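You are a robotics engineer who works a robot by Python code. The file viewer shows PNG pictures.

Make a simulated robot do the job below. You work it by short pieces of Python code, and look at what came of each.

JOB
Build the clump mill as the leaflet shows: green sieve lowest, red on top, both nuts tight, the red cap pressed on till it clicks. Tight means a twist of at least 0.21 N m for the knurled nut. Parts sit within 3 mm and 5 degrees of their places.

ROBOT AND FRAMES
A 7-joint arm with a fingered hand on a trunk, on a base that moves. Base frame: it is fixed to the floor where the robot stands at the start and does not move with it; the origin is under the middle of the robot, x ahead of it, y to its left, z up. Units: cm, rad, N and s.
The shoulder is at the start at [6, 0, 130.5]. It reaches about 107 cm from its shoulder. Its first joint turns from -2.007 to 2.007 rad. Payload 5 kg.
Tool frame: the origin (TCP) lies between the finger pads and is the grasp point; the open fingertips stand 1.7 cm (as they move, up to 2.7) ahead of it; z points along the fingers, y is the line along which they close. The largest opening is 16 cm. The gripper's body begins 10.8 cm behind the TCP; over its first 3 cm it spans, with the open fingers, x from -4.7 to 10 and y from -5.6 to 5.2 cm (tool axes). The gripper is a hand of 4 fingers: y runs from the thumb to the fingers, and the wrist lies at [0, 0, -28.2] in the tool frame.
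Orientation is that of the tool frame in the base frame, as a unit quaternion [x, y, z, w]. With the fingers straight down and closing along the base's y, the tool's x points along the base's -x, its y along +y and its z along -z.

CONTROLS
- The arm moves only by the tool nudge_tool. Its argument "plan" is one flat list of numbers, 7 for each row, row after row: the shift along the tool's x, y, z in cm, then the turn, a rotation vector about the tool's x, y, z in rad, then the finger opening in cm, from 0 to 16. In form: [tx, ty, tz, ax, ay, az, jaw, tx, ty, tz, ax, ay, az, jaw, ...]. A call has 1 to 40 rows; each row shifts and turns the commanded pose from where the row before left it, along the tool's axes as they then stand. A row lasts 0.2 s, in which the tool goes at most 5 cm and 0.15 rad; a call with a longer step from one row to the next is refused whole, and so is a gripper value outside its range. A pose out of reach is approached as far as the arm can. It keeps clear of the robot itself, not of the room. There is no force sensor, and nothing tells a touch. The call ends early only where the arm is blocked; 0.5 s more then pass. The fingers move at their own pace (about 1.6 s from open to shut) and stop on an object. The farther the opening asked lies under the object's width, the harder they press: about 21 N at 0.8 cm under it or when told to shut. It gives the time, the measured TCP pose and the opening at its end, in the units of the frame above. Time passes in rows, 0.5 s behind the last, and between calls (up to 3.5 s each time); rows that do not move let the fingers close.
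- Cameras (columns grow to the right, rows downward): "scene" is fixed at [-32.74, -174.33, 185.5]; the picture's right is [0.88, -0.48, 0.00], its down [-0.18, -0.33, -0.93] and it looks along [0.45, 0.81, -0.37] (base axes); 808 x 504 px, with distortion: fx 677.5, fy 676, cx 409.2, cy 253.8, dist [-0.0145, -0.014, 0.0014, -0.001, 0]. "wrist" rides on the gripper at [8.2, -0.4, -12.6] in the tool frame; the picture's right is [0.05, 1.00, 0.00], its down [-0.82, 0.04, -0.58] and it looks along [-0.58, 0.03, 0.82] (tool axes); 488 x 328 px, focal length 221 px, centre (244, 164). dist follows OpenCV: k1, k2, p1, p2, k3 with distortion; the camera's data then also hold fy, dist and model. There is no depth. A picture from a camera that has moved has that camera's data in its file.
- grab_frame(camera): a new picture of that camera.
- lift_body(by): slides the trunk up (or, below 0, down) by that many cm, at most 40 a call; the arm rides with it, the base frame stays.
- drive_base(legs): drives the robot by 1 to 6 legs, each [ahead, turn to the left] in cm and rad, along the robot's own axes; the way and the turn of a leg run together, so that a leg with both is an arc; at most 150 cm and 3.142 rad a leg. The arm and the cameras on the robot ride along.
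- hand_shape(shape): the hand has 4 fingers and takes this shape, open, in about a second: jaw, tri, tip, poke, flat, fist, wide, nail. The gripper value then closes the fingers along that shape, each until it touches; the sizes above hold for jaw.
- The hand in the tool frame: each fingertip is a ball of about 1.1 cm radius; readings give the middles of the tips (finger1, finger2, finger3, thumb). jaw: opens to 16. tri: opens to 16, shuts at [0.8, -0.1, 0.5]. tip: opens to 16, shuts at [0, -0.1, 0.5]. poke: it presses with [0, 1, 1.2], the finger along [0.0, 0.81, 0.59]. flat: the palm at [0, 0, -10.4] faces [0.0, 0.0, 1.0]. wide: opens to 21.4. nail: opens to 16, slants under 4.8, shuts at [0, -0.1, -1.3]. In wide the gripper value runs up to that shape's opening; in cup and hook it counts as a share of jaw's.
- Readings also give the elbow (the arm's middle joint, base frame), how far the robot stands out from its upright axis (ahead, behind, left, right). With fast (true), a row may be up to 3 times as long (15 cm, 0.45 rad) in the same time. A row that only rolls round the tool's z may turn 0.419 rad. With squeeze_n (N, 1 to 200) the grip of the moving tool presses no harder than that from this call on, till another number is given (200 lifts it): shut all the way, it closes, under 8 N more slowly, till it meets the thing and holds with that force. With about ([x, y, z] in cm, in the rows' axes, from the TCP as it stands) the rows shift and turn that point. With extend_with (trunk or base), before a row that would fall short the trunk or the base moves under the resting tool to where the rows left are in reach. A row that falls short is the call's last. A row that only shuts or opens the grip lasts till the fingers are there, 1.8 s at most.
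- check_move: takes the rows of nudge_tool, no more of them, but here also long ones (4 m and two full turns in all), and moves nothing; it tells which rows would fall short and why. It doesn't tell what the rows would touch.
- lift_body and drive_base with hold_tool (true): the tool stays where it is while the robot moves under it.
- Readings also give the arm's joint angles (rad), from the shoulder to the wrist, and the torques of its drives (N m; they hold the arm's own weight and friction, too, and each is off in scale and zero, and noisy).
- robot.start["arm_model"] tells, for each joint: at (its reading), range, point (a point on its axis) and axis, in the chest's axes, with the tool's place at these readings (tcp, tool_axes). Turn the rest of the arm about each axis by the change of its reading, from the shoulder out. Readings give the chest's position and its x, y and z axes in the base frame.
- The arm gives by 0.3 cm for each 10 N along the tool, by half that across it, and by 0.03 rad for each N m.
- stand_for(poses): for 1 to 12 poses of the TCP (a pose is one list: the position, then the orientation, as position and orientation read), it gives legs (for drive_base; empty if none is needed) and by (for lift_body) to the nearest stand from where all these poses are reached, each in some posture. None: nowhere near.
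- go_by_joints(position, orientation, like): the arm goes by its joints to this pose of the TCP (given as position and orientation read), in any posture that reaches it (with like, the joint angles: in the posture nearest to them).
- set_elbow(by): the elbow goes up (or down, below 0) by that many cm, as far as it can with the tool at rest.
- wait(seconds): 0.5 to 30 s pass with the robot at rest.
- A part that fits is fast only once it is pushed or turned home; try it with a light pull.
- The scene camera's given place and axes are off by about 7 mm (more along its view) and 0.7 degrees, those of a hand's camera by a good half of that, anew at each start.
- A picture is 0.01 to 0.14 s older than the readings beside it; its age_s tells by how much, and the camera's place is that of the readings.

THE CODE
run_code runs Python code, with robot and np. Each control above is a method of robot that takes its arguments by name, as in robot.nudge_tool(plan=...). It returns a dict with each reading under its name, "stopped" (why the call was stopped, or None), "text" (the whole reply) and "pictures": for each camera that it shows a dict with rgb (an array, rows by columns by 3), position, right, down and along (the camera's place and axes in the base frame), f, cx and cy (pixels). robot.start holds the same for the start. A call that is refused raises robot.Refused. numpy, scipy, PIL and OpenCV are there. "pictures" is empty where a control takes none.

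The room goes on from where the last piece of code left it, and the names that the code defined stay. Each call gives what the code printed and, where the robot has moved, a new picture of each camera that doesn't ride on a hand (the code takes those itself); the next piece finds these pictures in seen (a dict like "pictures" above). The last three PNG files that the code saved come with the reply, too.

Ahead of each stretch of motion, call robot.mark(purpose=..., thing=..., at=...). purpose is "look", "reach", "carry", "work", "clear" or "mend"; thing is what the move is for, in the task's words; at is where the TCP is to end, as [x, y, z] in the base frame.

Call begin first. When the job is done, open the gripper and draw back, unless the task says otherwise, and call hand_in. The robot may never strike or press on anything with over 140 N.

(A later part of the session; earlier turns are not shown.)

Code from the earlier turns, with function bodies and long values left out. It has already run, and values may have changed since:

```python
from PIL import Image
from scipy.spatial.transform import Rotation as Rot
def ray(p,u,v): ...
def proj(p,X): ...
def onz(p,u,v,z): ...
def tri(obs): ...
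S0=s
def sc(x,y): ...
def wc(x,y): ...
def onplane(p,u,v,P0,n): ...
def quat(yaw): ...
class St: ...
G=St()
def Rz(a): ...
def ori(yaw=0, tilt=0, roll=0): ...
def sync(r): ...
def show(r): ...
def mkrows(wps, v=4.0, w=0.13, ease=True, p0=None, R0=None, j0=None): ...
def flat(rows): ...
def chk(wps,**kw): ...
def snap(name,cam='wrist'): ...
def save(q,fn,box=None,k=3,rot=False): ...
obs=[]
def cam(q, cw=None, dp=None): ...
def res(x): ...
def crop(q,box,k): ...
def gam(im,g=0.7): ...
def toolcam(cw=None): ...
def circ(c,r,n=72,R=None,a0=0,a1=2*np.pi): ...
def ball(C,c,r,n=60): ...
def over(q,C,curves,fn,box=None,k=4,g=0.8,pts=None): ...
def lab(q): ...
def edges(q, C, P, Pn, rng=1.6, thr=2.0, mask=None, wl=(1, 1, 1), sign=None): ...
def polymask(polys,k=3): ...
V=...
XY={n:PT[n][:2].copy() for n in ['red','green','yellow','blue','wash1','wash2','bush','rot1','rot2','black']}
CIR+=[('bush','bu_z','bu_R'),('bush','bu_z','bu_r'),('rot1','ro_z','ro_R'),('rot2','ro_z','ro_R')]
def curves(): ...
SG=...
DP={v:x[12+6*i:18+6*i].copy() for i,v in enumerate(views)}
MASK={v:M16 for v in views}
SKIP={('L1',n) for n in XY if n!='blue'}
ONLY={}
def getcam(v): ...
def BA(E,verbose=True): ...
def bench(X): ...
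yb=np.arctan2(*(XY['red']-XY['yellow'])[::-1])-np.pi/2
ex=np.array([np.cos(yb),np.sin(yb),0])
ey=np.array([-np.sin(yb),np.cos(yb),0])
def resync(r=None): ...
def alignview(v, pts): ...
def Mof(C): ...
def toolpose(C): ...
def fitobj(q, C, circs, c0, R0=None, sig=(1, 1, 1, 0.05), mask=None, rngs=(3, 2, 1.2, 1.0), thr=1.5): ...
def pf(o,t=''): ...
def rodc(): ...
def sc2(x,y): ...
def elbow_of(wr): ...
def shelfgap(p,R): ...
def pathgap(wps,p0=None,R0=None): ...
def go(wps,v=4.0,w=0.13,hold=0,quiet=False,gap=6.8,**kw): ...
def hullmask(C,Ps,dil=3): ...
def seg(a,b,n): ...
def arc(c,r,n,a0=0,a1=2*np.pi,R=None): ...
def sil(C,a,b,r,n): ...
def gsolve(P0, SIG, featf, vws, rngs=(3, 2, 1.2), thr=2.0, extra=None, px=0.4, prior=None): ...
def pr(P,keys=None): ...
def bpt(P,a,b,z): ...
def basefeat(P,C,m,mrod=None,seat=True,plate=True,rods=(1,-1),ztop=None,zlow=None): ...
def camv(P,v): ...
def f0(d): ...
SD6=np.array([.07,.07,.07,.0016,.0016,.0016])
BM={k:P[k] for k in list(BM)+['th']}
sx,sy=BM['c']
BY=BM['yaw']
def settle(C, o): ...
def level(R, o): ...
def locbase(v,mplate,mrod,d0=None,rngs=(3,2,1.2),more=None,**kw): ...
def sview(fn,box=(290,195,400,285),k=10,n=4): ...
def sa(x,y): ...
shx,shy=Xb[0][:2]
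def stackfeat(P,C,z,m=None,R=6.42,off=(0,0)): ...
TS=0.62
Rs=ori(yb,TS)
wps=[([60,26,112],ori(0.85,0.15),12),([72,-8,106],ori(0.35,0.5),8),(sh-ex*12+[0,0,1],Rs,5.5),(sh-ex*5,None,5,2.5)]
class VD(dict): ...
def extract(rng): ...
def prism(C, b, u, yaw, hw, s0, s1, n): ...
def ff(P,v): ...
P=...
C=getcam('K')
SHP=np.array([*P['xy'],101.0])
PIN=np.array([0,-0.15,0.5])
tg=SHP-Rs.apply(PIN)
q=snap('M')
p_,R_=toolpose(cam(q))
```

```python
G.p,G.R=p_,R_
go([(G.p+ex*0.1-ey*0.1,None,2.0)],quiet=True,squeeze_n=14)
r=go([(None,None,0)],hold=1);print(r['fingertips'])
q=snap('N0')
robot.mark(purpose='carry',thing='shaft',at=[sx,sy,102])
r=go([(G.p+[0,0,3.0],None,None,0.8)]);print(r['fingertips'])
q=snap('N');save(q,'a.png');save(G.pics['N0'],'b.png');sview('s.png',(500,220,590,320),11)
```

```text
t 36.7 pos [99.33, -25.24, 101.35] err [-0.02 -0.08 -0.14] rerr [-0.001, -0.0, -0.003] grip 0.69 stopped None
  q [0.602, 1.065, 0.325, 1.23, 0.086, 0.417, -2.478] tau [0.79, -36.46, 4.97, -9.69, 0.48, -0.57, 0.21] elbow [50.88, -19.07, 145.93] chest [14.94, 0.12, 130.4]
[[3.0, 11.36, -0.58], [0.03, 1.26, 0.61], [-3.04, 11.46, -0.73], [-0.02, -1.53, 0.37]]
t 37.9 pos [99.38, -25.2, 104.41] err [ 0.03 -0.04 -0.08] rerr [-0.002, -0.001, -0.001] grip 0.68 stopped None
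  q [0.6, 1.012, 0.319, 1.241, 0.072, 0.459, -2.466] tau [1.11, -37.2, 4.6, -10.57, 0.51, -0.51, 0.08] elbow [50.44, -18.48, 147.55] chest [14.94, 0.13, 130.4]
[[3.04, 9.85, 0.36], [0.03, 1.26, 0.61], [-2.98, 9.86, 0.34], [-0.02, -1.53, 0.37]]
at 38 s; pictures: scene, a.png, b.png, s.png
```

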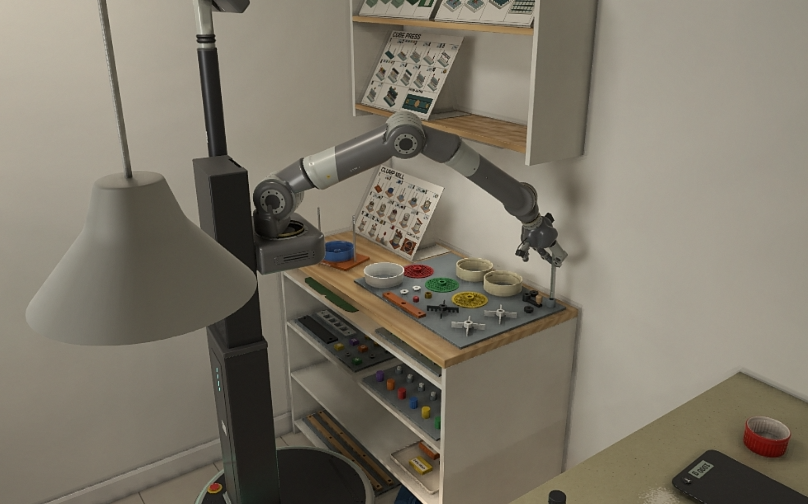

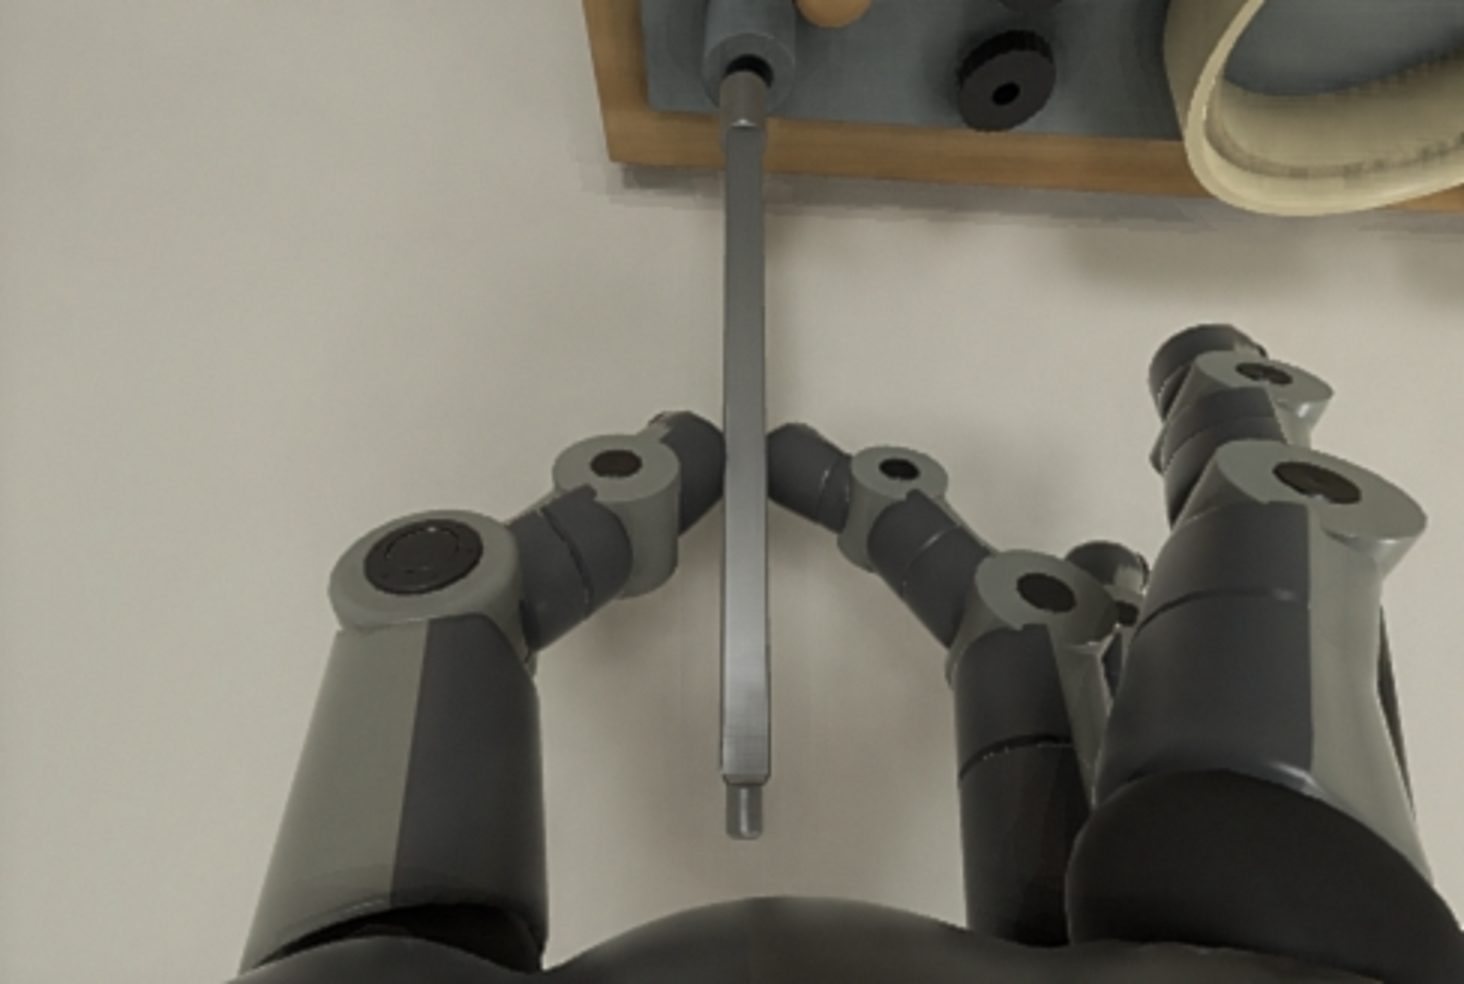

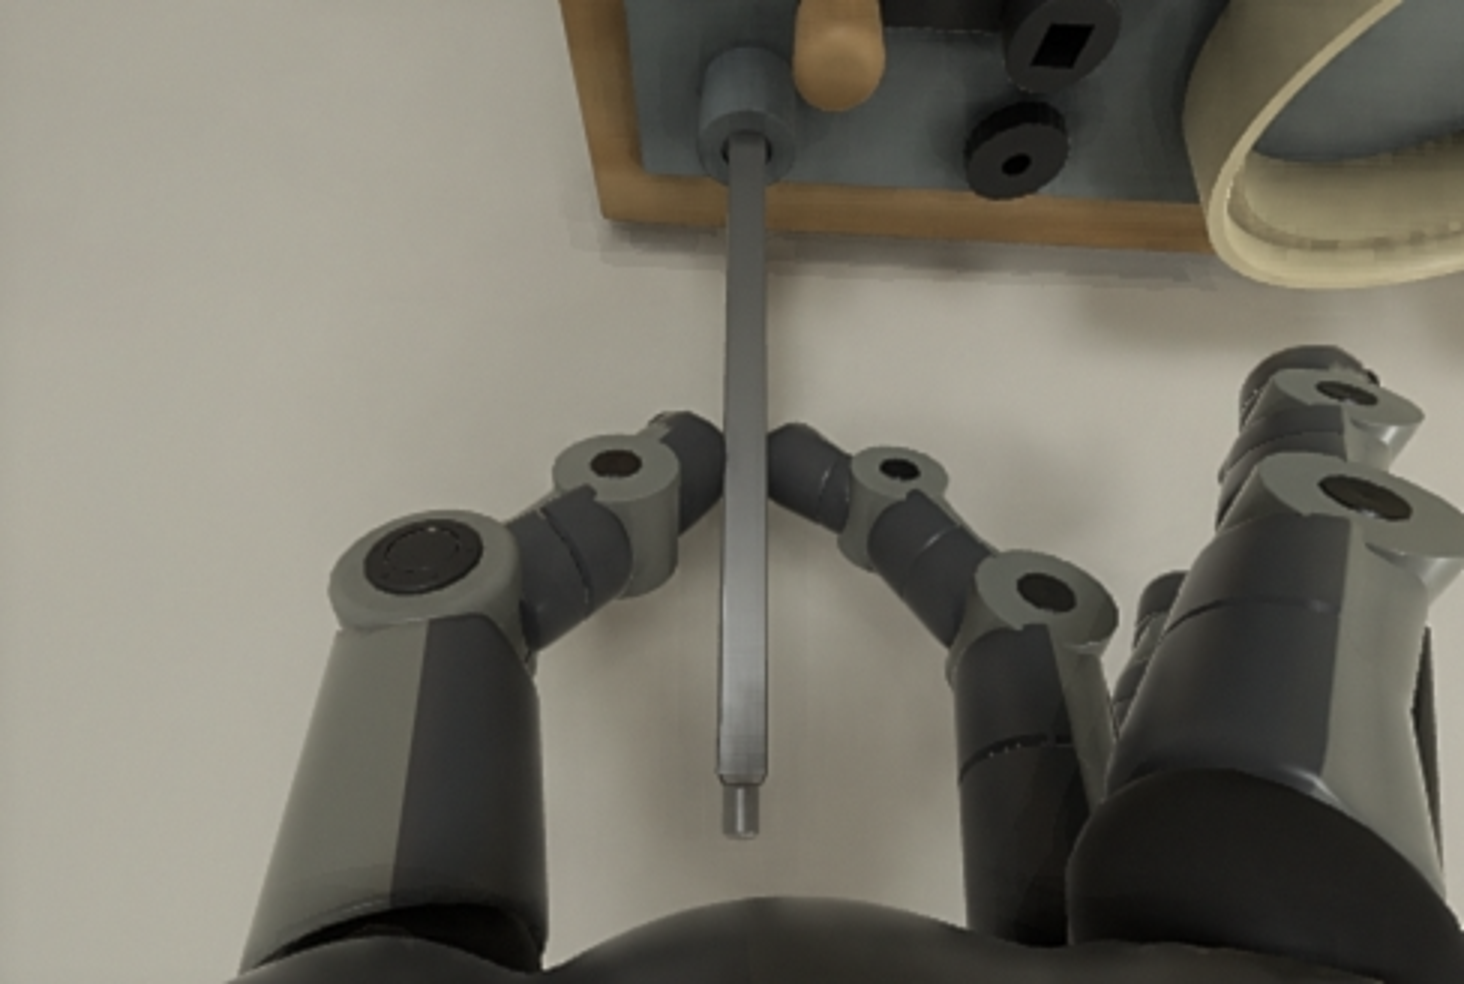

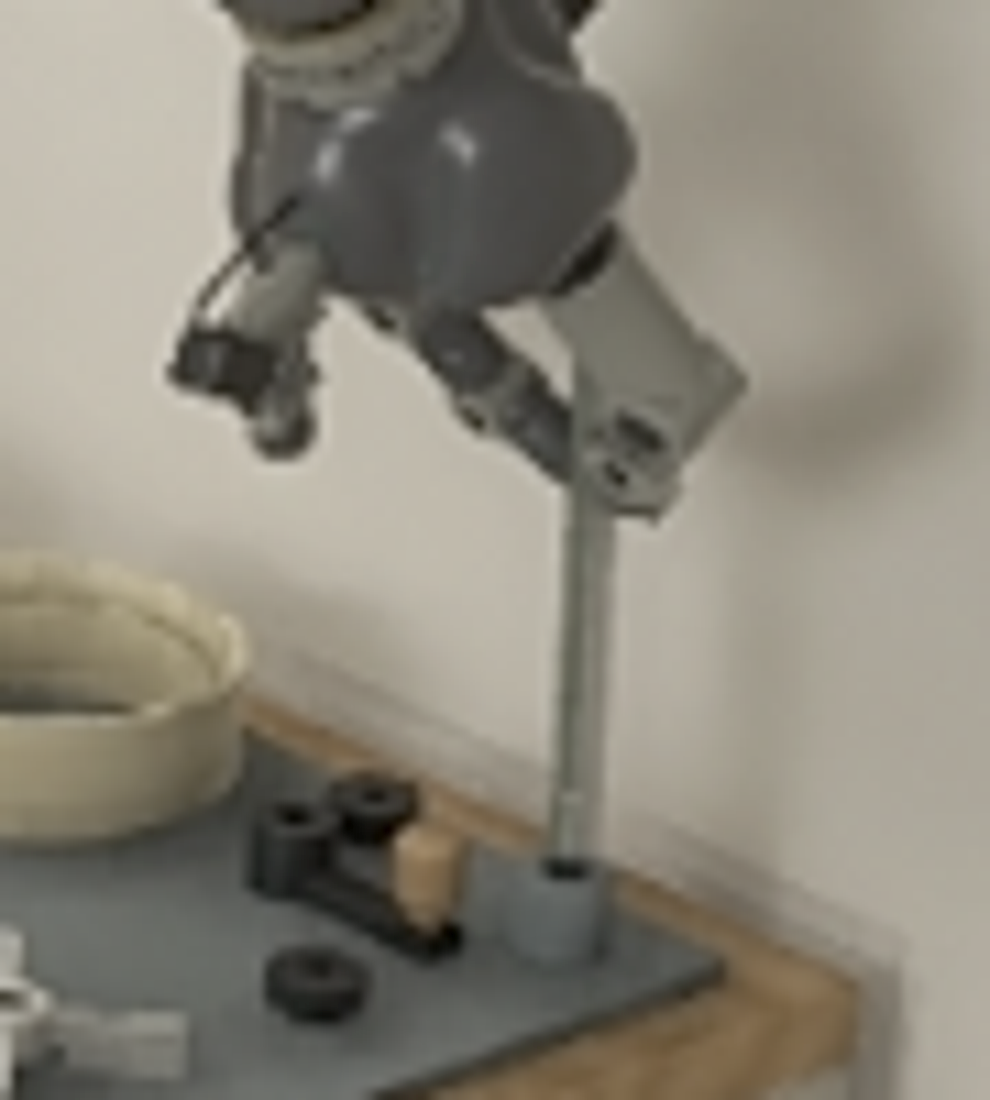

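```python
T=toolcam()
def onx(u,v,x,k=3): return onplane(T,u/k-.5,v/k-.5,[x,0,0],np.array([1.,0,0]))
print('N thumb',onx(617,464,1.3),onx(423,557,1.5),'f2',onx(899,468,1.1),onx(1046,592,1.2),'f1',onx(1263,373,4.1),onx(1319,482,4.2))
print('M thumb',onx(550,461,1.3),onx(355,568,1.5),'f2',onx(959,474,1.1),onx(1104,606,1.2),'f1',onx(1392,405,4.1),onx(1383,503,4.2))
print('K thumb',onx(675,617,1.3,4),onx(414,773,1.5,4),'f2',onx(1319,638,1.1,4),onx(1510,818,1.2,4))
print('16 thumb',onx(316,455,1.3),onx(298,583,1.5),'f1',onx(1228,367,4.1),onx(1307,480,4.2))
print('bowl thumb',onx(371,461,1.3),onx(229,605,1.5),'f1',onx(1165,359,4.1),onx(1328,486,4.2))
print('thumb mid joint rim',onx(331,580,1.5),onx(520,570,1.5),'distal',onx(553,470,1.3),onx(680,470,1.3),'f2',onx(975,585,1.2),onx(1116,610,1.2),onx(851,465,1.1),onx(948,480,1.1))
```

```text
N thumb [ 1.3  -2.65 -1.56] [ 1.5  -5.28 -4.88] f2 [ 1.1   3.37 -0.91] [ 1.2   5.07 -4.79] f1 [ 4.1   9.29 -1.86] [ 4.2   7.43 -5.7 ]
M thumb [ 1.3  -4.01 -1.56] [ 1.5  -6.21 -5.2 ] f2 [ 1.1   4.66 -1.04] [ 1.2   5.94 -5.08] f1 [ 4.1  10.79 -2.96] [ 4.2   7.95 -6.14]
K thumb [ 1.3  -4.86 -1.7 ] [ 1.5  -6.74 -5.5 ] f2 [ 1.1   5.28 -1.17] [ 1.2   6.35 -5.23]
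16 thumb [ 1.3  -8.65 -1.72] [ 1.5  -6.89 -5.58] f1 [ 4.1   8.76 -1.66] [ 4.2   7.3  -5.66]
bowl thumb [ 1.3  -7.5  -1.85] [ 1.5  -7.61 -6.09] f1 [ 4.1   7.7  -1.43] [ 4.2   7.49 -5.79]
thumb mid joint rim [ 1.5  -6.44 -5.49] [ 1.5  -3.66 -5.09] distal [ 1.3  -3.88 -1.88] [ 1.3  -1.34 -1.68] f2 [ 1.2   3.89 -4.69] [ 1.2   6.11 -5.16] [ 1.1   2.32 -0.87] [ 1.1   4.35 -1.3 ]
at 38 s; pictures: none, as the robot has not moved
```

```python
def fchain(x,a,z=None):
    A=[1.26,2.83,3.53,6.5,9.05,9.85,12.25]
    mid=[x,np.interp(a,A,[5.07,5.94,6.35,7.5,7.3,7.43,7.95]),np.interp(a,A,[-4.8,-5.1,-5.2,-5.8,-5.66,-5.7,-6.14])]
    dis=[x,np.interp(a,A,[3.37,4.66,5.28,7.7,8.76,9.29,10.8]),np.interp(a,A,[-.9,-1.04,-1.17,-1.43,-1.66,-1.86,-2.96])]
    tip=[x,a,np.interp(a,[9.1,9.85,11.4,12.3],[.6,.35,-.62,-1.4]) if z is None else z]
    return np.array([[x,3.9,-11],mid,dis,tip]),[1.3,1.25,1.15,1.1]
def tchain(a,z=0.4):
    A=[1.5,3,4.1,7.4,9.2]
    return np.array([[0,-3.8,-11],[0,-np.interp(a,A,[5.28,6.2,6.74,7.6,6.9]),-np.interp(a,A,[4.9,5.2,5.5,6.1,5.6])],[0,-np.interp(a,A,[2.65,4,4.86,7.5,8.65]),-1.65],[0,-a,z]]),[1.6,1.55,1.3,1.1]
def hand(f1,f2,f3,th):
    S=[];Nn=[]
    for nm,(c,r_) in zip(['f1','f2','f3','th'],[fchain(3,f1),fchain(0,f2),fchain(-3,f3),tchain(th)]):
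        for i in range(3):
            for t in np.linspace(0,1,7): S.append([*(c[i]+(c[i+1]-c[i])*t),r_[i]+(r_[i+1]-r_[i])*t]);Nn.append(nm)
    for x_ in np.linspace(-3.8,3.8,7):
        for y_ in np.linspace(-4.5,4.5,7):
            for z_ in(-11.6,-13.5,-15.5): S.append([x_,y_,z_,1.2]);Nn.append('body')
    for z_ in np.arange(-18,-29,-2.): S.append([0,0,z_,4.5 if z_>-23 else 6]);Nn.append('wrist')
    for x_ in(5.5,7,8.6):
        for y_ in(-1.2,0.4):
            for z_ in(-12.2,-14.2): S.append([x_,y_,z_,1.4]);Nn.append('cam')
    return np.array(S),np.array(Nn)
def pinch(w,spare=12.3): return hand(spare,w/2+1.0,spare,w/2+1.2)
def gapcyl(H,p,R,xy,r_,z1,z0=0,skip=()):
    S,Nn=H;X=np.array(p)+R.apply(S[:,:3]);dr=np.linalg.norm(X[:,:2]-xy,axis=1)-r_;dz=np.maximum(X[:,2]-z1,z0-X[:,2])
    d=np.where((dr>0)|(dz>0),np.hypot(np.maximum(dr,0),np.maximum(dz,0)),np.maximum(dr,dz))-S[:,3]
    d[np.isin(Nn,skip)]=99;i=d.argmin();return round(float(d[i]),1),str(Nn[i])
def rodgap(H,p,R,zs=(0,)):
    return [min(gapcyl(H,np.array(p)+[0,0,dz],R,bpt(BM,0,k*BM['hs'],0)[:2],0.4,BM['zt']) for dz in zs) for k in(1,-1)]
for d in np.arange(-1.6,1.7,0.2):
    R=ori(BY+d,TS);p=np.array([sx,sy,101.5])-R.apply(PIN)
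    print(round(d,1),[min(a,b) for a,b in zip(*[rodgap(pinch(1.,sp),p,R,range(0,8)) for sp in(9.8,12.3)])],[min(a,b) for a,b in zip(*[rodgap(pinch(3.,sp),p,R,range(0,8)) for sp in(9.8,12.3)])],rodgap(pinch(1.,7),p,R,range(0,8)))
```

```text
-1.6 [(1.0, 'body'), (7.1, 'f2')] [(1.0, 'body'), (7.3, 'f2')] [(1.0, 'body'), (7.1, 'f2')]
-1.4 [(1.1, 'body'), (7.0, 'th')] [(1.1, 'body'), (7.1, 'th')] [(1.1, 'body'), (7.0, 'th')]
-1.2 [(0.4, 'f1'), (6.7, 'th')] [(0.4, 'f1'), (6.6, 'th')] [(0.4, 'f1'), (6.7, 'th')]
-1.0 [(-0.5, 'f1'), (6.4, 'th')] [(-0.5, 'f1'), (6.1, 'th')] [(-0.5, 'f1'), (6.4, 'th')]
-0.8 [(-0.7, 'f1'), (6.1, 'th')] [(-0.7, 'f1'), (5.6, 'th')] [(-0.6, 'f1'), (6.1, 'th')]
-0.6 [(-0.5, 'f1'), (5.8, 'th')] [(-0.5, 'f1'), (5.2, 'th')] [(-0.8, 'f1'), (5.8, 'th')]
-0.4 [(-0.1, 'f1'), (5.0, 'th')] [(-0.1, 'f1'), (4.6, 'th')] [(-1.5, 'f1'), (5.0, 'th')]
-0.2 [(-0.4, 'f3'), (3.8, 'th')] [(-0.4, 'f3'), (3.6, 'th')] [(-0.3, 'f3'), (3.8, 'th')]
-0.0 [(-1.5, 'f3'), (2.6, 'th')] [(-1.5, 'f3'), (2.3, 'th')] [(-0.9, 'f3'), (2.6, 'th')]
0.2 [(-0.4, 'f3'), (1.5, 'th')] [(-0.4, 'f3'), (1.0, 'th')] [(-1.0, 'f3'), (1.5, 'th')]
0.4 [(0.8, 'f3'), (0.7, 'th')] [(0.8, 'f3'), (0.1, 'th')] [(-0.4, 'f3'), (0.7, 'th')]
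0.6 [(2.3, 'f3'), (0.4, 'th')] [(2.3, 'f3'), (-0.1, 'th')] [(0.8, 'f3'), (0.4, 'th')]
0.8 [(4.0, 'f3'), (0.3, 'th')] [(4.0, 'f3'), (0.0, 'th')] [(2.3, 'f3'), (0.3, 'th')]
1.0 [(5.7, 'f3'), (0.6, 'th')] [(5.7, 'f3'), (0.6, 'th')] [(3.8, 'f3'), (0.6, 'th')]
1.2 [(6.6, 'f2'), (1.4, 'body')] [(6.4, 'f2'), (1.4, 'body')] [(5.3, 'f3'), (1.4, 'body')]
1.4 [(6.9, 'f2'), (1.1, 'body')] [(7.0, 'f2'), (1.1, 'body')] [(6.7, 'f3'), (1.1, 'body')]
1.6 [(7.2, 'f2'), (1.0, 'body')] [(7.4, 'th'), (1.0, 'body')] [(7.2, 'f2'), (1.0, 'body')]
at 38 s; pictures: none, as the robot has not moved
```

```python
ZS=109.4
def score(H,d,th,ro,zp):
    R=ori(BY+d,th,ro);p=np.array([sx,sy,zp])-R.apply(PIN)
    g=rodgap(H,p,R,(0,3,6,9,12));s_=gapcyl(H,p,R,np.array([sx,sy]),0.55,ZS,skip=('f2','th'))
    return min(g[0][0],g[1][0],s_[0]),g,s_
for sp in(12.3,9.8):
    H=pinch(3.0,sp);out=[]
    for th in(0.45,0.5,0.55,0.6,0.7,0.8,1.0):
        for d in np.arange(-3.1,3.1,0.05):
            for ro in(0,0.05,0.1): out.append((score(H,d,th,ro,93.7),round(d,2),th,ro))
    out.sort(key=lambda t:-t[0][0])
    print(sp)
    for t in out[:14]: print(t)
```

```text
12.3
((2.0, [(2.4, 'th'), (2.0, 'f3')], (6.4, 'body')), np.float64(-3.0), 1.0, 0)
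((2.0, [(2.0, 'th'), (2.3, 'f3')], (6.4, 'body')), np.float64(-2.95), 1.0, 0)
((2.0, [(2.0, 'f3'), (2.3, 'th')], (6.4, 'body')), np.float64(0.15), 1.0, 0)
((2.0, [(2.4, 'f3'), (2.0, 'th')], (6.4, 'body')), np.float64(0.2), 1.0, 0)
((1.9, [(1.9, 'th'), (2.2, 'f3')], (6.4, 'body')), np.float64(-2.95), 1.0, 0.05)
((1.9, [(1.9, 'f3'), (2.2, 'th')], (6.4, 'body')), np.float64(0.15), 1.0, 0.05)
((1.9, [(2.2, 'f3'), (1.9, 'th')], (6.4, 'body')), np.float64(0.2), 1.0, 0.05)
((1.8, [(2.3, 'th'), (1.8, 'f3')], (6.4, 'body')), np.float64(-3.0), 1.0, 0.05)
((1.8, [(1.8, 'th'), (2.0, 'f3')], (6.2, 'f3')), np.float64(-2.95), 1.0, 0.1)
((1.8, [(2.1, 'f3'), (1.8, 'th')], (6.2, 'f3')), np.float64(0.2), 1.0, 0.1)
((1.7, [(1.7, 'th'), (2.7, 'f3')], (6.4, 'body')), np.float64(-2.9), 1.0, 0)
((1.7, [(1.7, 'f3'), (2.6, 'th')], (6.4, 'body')), np.float64(0.1), 1.0, 0)
((1.7, [(1.7, 'f3'), (2.1, 'th')], (6.2, 'f3')), np.float64(0.15), 1.0, 0.1)
((1.6, [(1.6, 'th'), (1.6, 'f3')], (4.3, 'body')), np.float64(-2.95), 0.8, 0)
9.8
((0.9, [(0.9, 'f3'), (0.9, 'th')], (6.4, 'f3')), np.float64(0.35), 1.0, 0)
((0.8, [(0.9, 'th'), (0.8, 'f3')], (6.4, 'f3')), np.float64(-2.8), 1.0, 0)
((0.8, [(0.8, 'f3'), (0.8, 'th')], (6.1, 'f3')), np.float64(0.35), 1.0, 0.05)
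((0.7, [(0.8, 'th'), (0.7, 'f3')], (6.1, 'f3')), np.float64(-2.8), 1.0, 0.05)
((0.6, [(0.6, 'th'), (0.6, 'f3')], (4.3, 'body')), np.float64(-2.8), 0.8, 0)
((0.6, [(0.7, 'th'), (0.6, 'f3')], (5.8, 'f3')), np.float64(-2.8), 1.0, 0.1)
((0.6, [(0.6, 'th'), (1.2, 'f3')], (6.4, 'f3')), np.float64(-2.75), 1.0, 0)
((0.6, [(0.6, 'f3'), (0.7, 'th')], (5.8, 'f3')), np.float64(0.35), 1.0, 0.1)
((0.5, [(0.6, 'f3'), (0.5, 'th')], (4.3, 'body')), np.float64(0.35), 0.8, 0)
((0.5, [(1.3, 'th'), (0.5, 'f3')], (6.4, 'f3')), np.float64(-2.85), 1.0, 0)
((0.5, [(0.5, 'th'), (1.1, 'f3')], (6.1, 'f3')), np.float64(-2.75), 1.0, 0.05)
((0.5, [(0.5, 'f3'), (1.3, 'th')], (6.4, 'f3')), np.float64(0.3), 1.0, 0)
((0.5, [(1.2, 'f3'), (0.5, 'th')], (6.4, 'f3')), np.float64(0.4), 1.0, 0)
((0.4, [(0.4, 'f1'), (2.9, 'th')], (0.7, 'body')), np.float64(-0.2), 0.5, 0.1)
at 38 s; pictures: none, as the robot has not moved
```

```python
sync(G.last);G.R=Rs*Rot.identity() if False else G.R
p0=G.p.copy()
Rp=ori(BY+1.5,TS)
ctr=np.array([sx,sy,108.5])-Rp.apply(PIN)
wps=[(p0-ex*3-ey*1.5+[0,0,1.2],None,None,1.7),(p0-ex*10-ey*1.5+[0,0,4],Rs,None,3),([76,-15,110],ori(0.4,TS),None),([68,15,112],ori(1.1,TS),None),([65,38,112],ori(1.7,TS),None),([60,44,111.5],Rp,None,3),(ctr+[0.7,0.1,1],None,None,2.5),(ctr-[0,0,2.0],None,None,1.3)]
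print(pathgap(wps)[0].min());chk(wps)
H=pinch(1,9.8)
rows,_,_,_=mkrows(wps,2,0.07);p=G.p.copy();R=G.R;o_=[]
for r_ in rows:
    p=p+R.apply(r_[:3]);R=R*Rot.from_rotvec(r_[3:6]);g=rodgap(H,p,R);o_.append(min(g[0][0],g[1][0]))
print(min(o_))
```

```text
7.6
every row is in reach
fingertips at the last pose, as now bent (base frame): [[47.1, 39.2, 105.1], [54.2, 44.7, 106.6], [45.3, 43.7, 108.6], [56.8, 45.6, 106.7]]
3.6
at 38 s; pictures: scene
```

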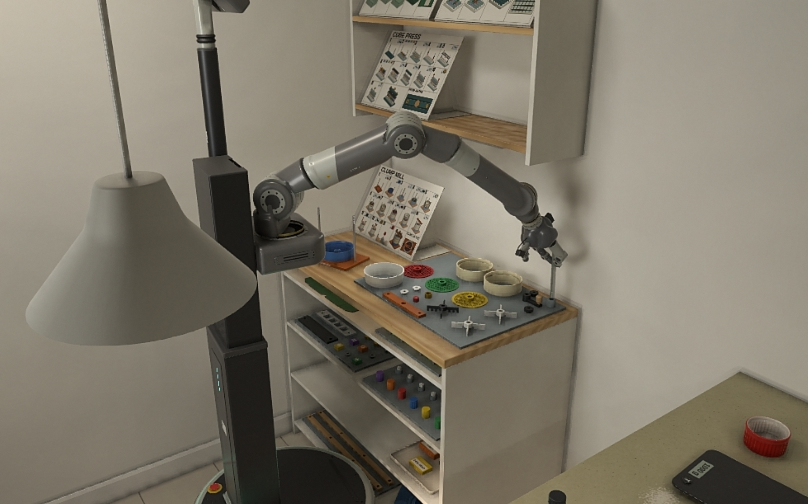

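```python
r=go(wps,v=4.0,w=0.12);print(r['fingertips'])
q=snap('O');C=cam(q)
def avgscene(name,n=6):
    S=np.mean([robot.grab_frame(camera='scene')['pictures']['scene']['rgb'] for _ in range(n)],0)
    d={k:v for k,v in S0.items() if k!='lab'};d['rgb']=S.round().astype(np.uint8);G.pics[name]=d;return d
over(q,C,rodc()+[circ([sx,sy,93.25],6.42),circ([sx,sy,91.88],1.2)],'a.png',k=4)
s_=avgscene('So');over(s_,cam(s_),rodc()+[circ([sx,sy,93.25],6.42),circ([sx,sy,91.88],1.2)],'s.png',(290,170,400,285),10)
```

```text
t 44.9 pos [55.55, 44.89, 107.01] err [0.38 0.35 0.1 ] rerr [0.002, 0.004, -0.005] grip 0.67 stopped None
  q [0.222, 0.99, 1.108, 1.955, -0.653, 0.579, -2.669] tau [0.45, -23.74, 12.09, -4.93, 0.51, -0.28, 0.21] elbow [54.17, -3.62, 149.95] chest [14.95, 0.15, 130.43]
[[3.04, 9.85, 0.36], [0.03, 1.26, 0.61], [-2.98, 9.86, 0.34], [-0.02, -1.53, 0.37]]
at 45 s; pictures: scene, a.png, s.png
```

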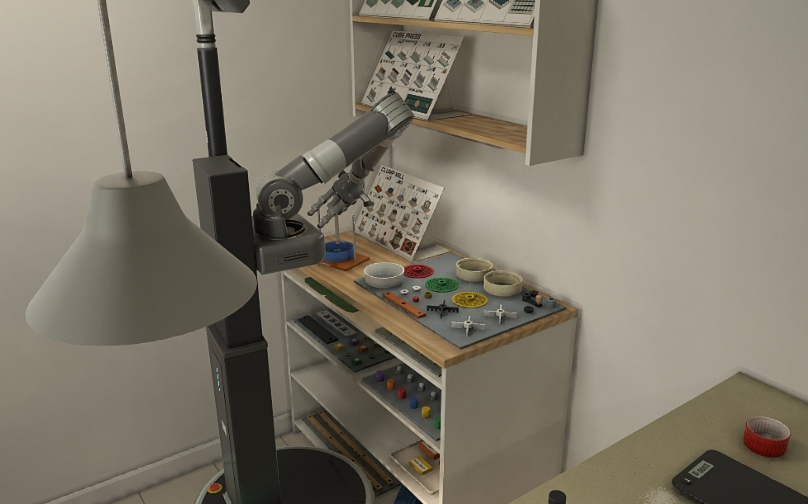

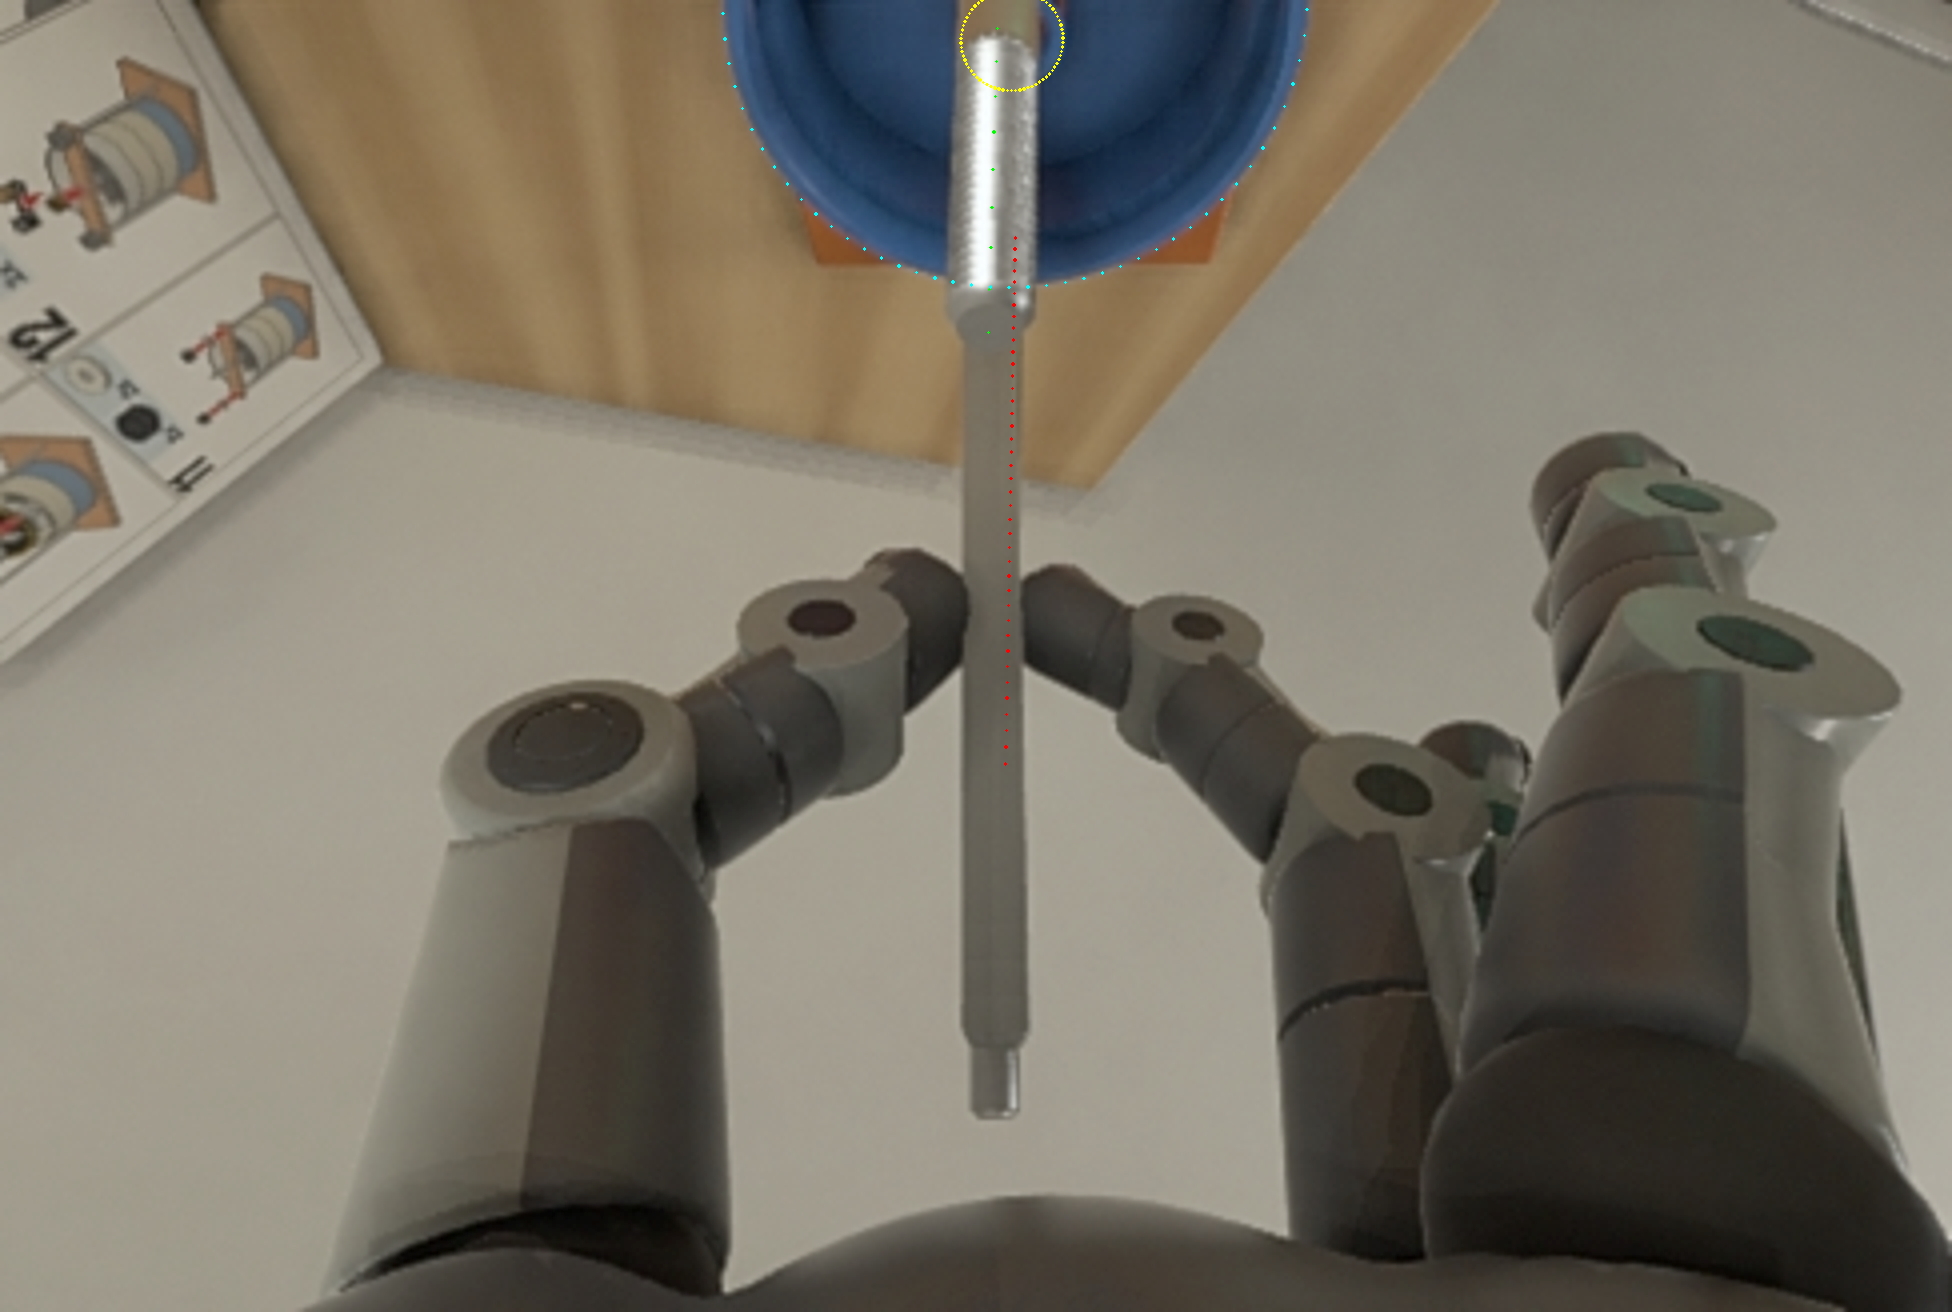

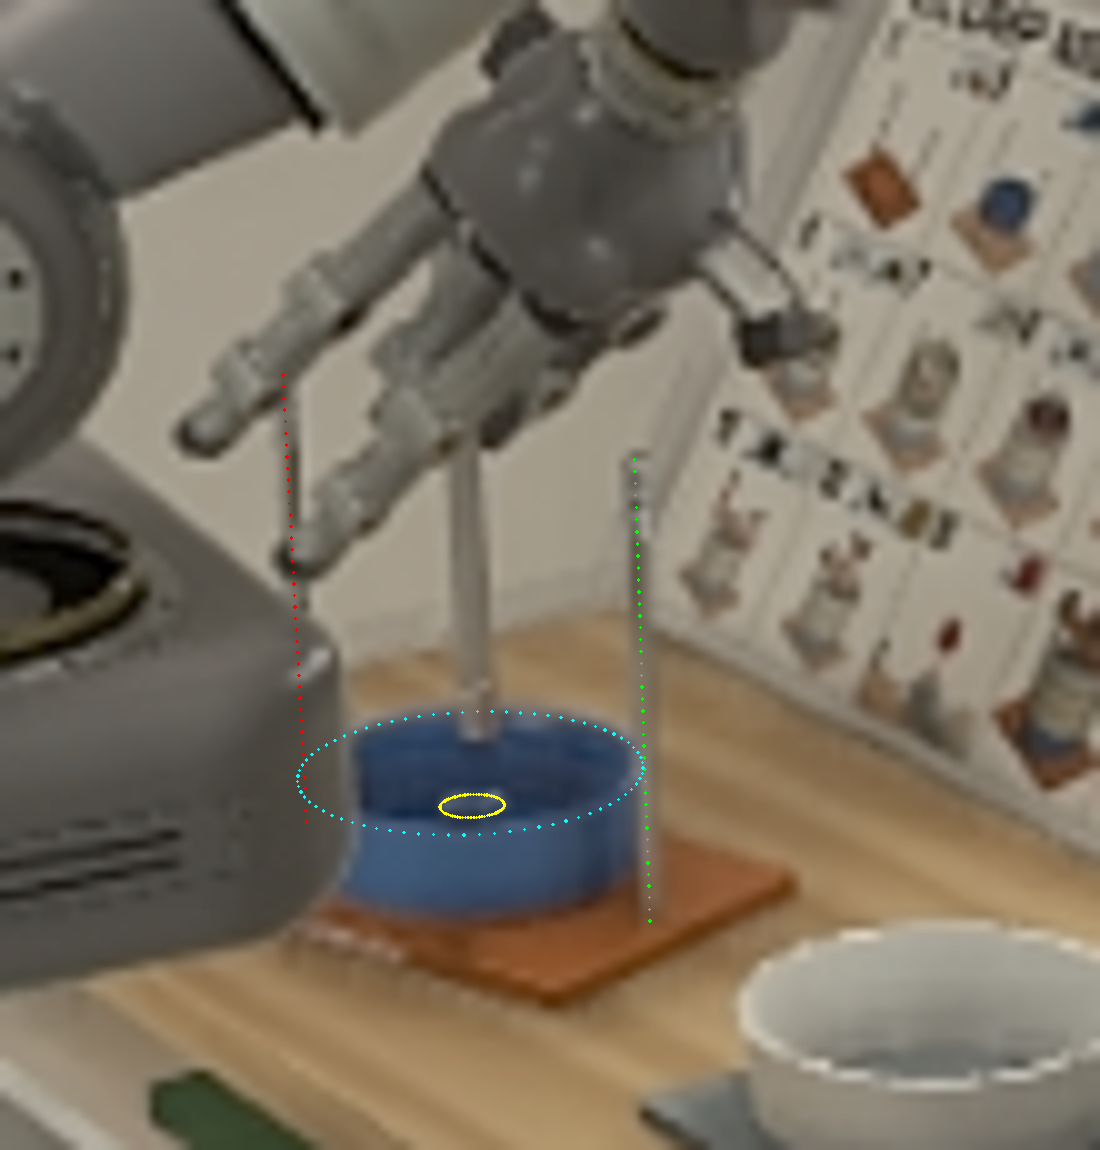

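```python
def shaftfeat(C,c,u,yaw,s_lo,s_hi,top,bot,m=None,foot=True,tip=True,n=30):
    # c point on the axis, u up; top/bot distances of the ends from c
    u=np.array(u,float)/np.linalg.norm(u);R=Rot.align_vectors([u],[[0,0,1]])[0]
    F=[(a,b,None,m) for a,b in prism(C,c,u,yaw,0.49,s_lo,s_hi,n)]
    if tip: F+=[(a,b,None,m) for a,b in sil(C,c+u*(top-0.85),c+u*(top-0.2),SH['rp'],4)]
    if foot: F+=[(a,b,None,m) for a,b in sil(C,c+u*(bot+0.3),c+u*(bot+1.7),SH['rf'],6)]
    return F
SH=dict(rp=0.38,rf=0.62)
def relcam(Rref,p=np.zeros(3)):
    T=toolcam();M=Rref.as_matrix()@Mof(T);return dict(T,position=p+Rref.apply(T['position']),right=M[:,0],down=M[:,1],along=M[:,2])
# frame U: tool turned to its nominal slant (z up), origin at the TCP
RU=ori(0,TS);CU=relcam(RU)
def ff(P,v):
    if v=='N':
        c=np.array([*P['c2'],-0.4]);u=np.array([*P['lean'],1.]);u/=np.linalg.norm(u);R=Rot.align_vectors([u],[[0,0,1]])[0];SH['rf']=P['rf'];SH['rp']=P['rp']
        F=shaftfeat(CU,c,u,P['sy'],-9.5,6.3,P['top'],P['bot'])
        F.append((*arc(c+u*P['bot'],P['rf']-0.03,8,np.pi-.9,np.pi+.9,R),None,None))
        F.append((*arc(c+u*P['top'],P['rp']-0.03,6,np.pi-.8,np.pi+.8,R),None,None))
        return CU,F
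    C=camv(P,'O');p,Rt=toolpose(C);Rw=Rt*RU.inv();c=p+Rw.apply([*P['c2'],-0.4]);u=Rw.apply([*P['lean'],1.]);u/=np.linalg.norm(u)
    if v=='O':
        F=basefeat(BM,C,MO,None,seat=False,rods=(-1,),zlow=104)+[(*arc([sx,sy,93.25],6.42,90),None,MO2)]
        return C,F
    S=cam(G.pics[v],G.cs+np.r_[0,0,0,P['ds'],0])
    F=shaftfeat(S,c,u,P['sy']+BY+1.5,-9.3,-2.5,P['top'],P['bot'],tip=False,n=16)
    F+=[(a,b,None,None) for a,b in sil(S,bpt(BM,0,-BM['hs'],96),bpt(BM,0,-BM['hs'],104),0.39,18)]+[(a,b,None,None) for a,b in sil(S,bpt(BM,0,BM['hs'],100),bpt(BM,0,BM['hs'],105),0.39,12)]
    F+=[(*arc([sx,sy,93.25],6.42,14,0.2,2.0),None,None)]
    return S,F
MO2=polymask([[(940,0),(1045,0),(1045,1312),(940,1312)]],4);MO=MO2|hullmask(cam(G.pics['O']),[np.concatenate([circ([sx,sy,z],6.45) for z in(89.3,93.3)])],1)
P0=dict(c2=[0.29,-0.15],lean=[0,0.033],sy=0.0,top=7.9,bot=-12.3,rf=0.62,rp=0.38,dO=np.zeros(6),ds=[0.001,0.0])
P=gsolve(P0,dict(c2=0.15,lean=0.03,sy=0.05,top=0.15,bot=0.12,rf=0.1,rp=0.05,dO=SD6*1.3,ds=0.003),ff,['N','O','So'],rngs=(2.5,1.5,1.2),extra=lambda P:[(P['top']-P['bot']-20.2)/0.1]);pr(P);print(P['_sd'])
PS=P
C,F=ff(P,'N');a=over(G.pics['N'],C,[f[0] for f in F],None,(220,0,280,290),5,pts=P['_pts']['N'])
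C,F=ff(P,'So');b=over(G.pics['So'],C,[f[0] for f in F],None,(305,200,365,275),18,pts=P['_pts']['So'])
im=Image.new('RGB',(1400,1450));im.paste(a,(0,0));im.paste(b,(310,0));im.save('a.png')
p_,R_=toolpose(camv(P,'O'));Rw=R_*RU.inv();c_=p_+Rw.apply([*P['c2'],-0.4]);u_=Rw.apply([*P['lean'],1.]);u_/=np.linalg.norm(u_);print('foot',c_+u_*P['bot']-[sx,sy,0],u_.round(4).tolist())
```

```text
n 238 rms 0.26 {'c2': [0.097, 0.053], 'lean': [-0.001, 0.027], 'sy': 0.06, 'top': 8.016, 'bot': -12.14, 'rf': 0.695, 'rp': 0.366, 'dO': [0.0418, 0.0136, 0.042, 0.0011, 0.002, 0.0012], 'ds': [-0.0004, -0.0002]}
{'c2': array([0.07, 0.01]), 'lean': array([0.01, 0.  ]), 'sy': 0.017619850709822037, 'top': 0.01874527228192252, 'bot': 0.06199426828973184, 'rf': 0.012476684071312213, 'rp': 0.009227633292598306, 'dO': array([0.03, 0.04, 0.02, 0.  , 0.  , 0.  ]), 'ds': array([0., 0.])}
foot [ 0.4   0.2  94.43] [-0.0179, -0.0132, 0.9998]
at 45 s; pictures: a.png
```

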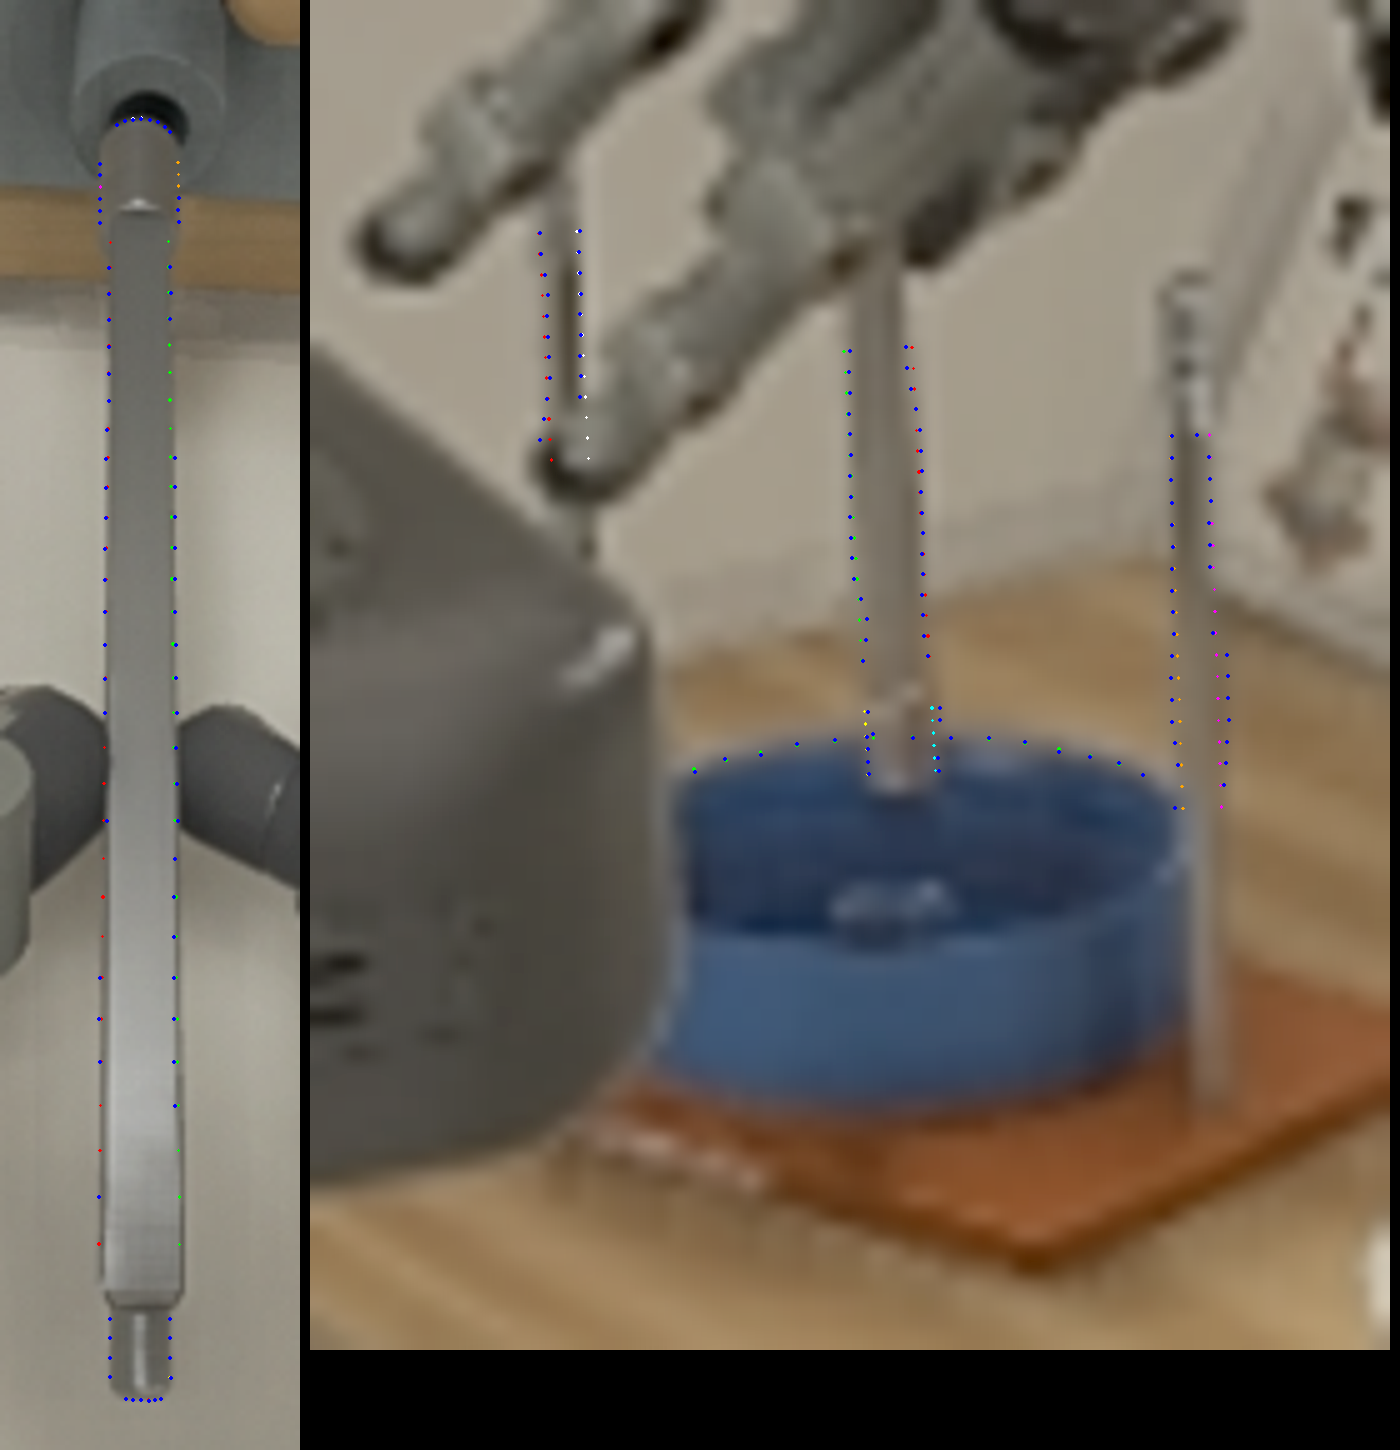

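```python
G.p,G.R=p_,R_
uU=np.array([*PS['lean'],1.]);uU/=np.linalg.norm(uU)
osh=dict(c=RU.inv().apply(np.array([*PS['c2'],-0.4])+uU*PS['bot']),axis=RU.inv().apply(uU))
Rt=level(ori(BY+1.27,TS),osh);tg=np.array([sx,sy,92.4])-Rt.apply(osh['c'])
print(rodgap(pinch(3,12.3),tg-[0,0,3.2],Rt,(0,2,4,6)))
go([(tg+[0,0,0.8],Rt,None,0.6),(tg,None,None,0.4)],w=0.06)
q=snap('P');C=cam(q);s_=avgscene('Sp')
over(q,C,rodc()+[circ([sx,sy,93.25],6.42),circ([sx,sy,91.88],1.2)],'a.png',(130,0,360,150),8)
over(s_,cam(s_),[],'s.png',(305,200,365,275),18)
```

```text
[(6.4, 'f2'), (1.0, 'body')]
t 46.6 pos [55.24, 44.87, 105.02] err [-0.04  0.09  0.08] rerr [-0.006, -0.008, -0.001] grip 0.66 stopped None
  q [0.148, 0.885, 0.983, 2.058, -0.579, 0.312, -2.361] tau [-0.53, -21.72, 10.84, -5.19, 0.22, -0.45, 0.22] elbow [52.12, -1.38, 153.06] chest [14.94, 0.14, 130.43]
at 47 s; pictures: scene, a.png, s.png
```

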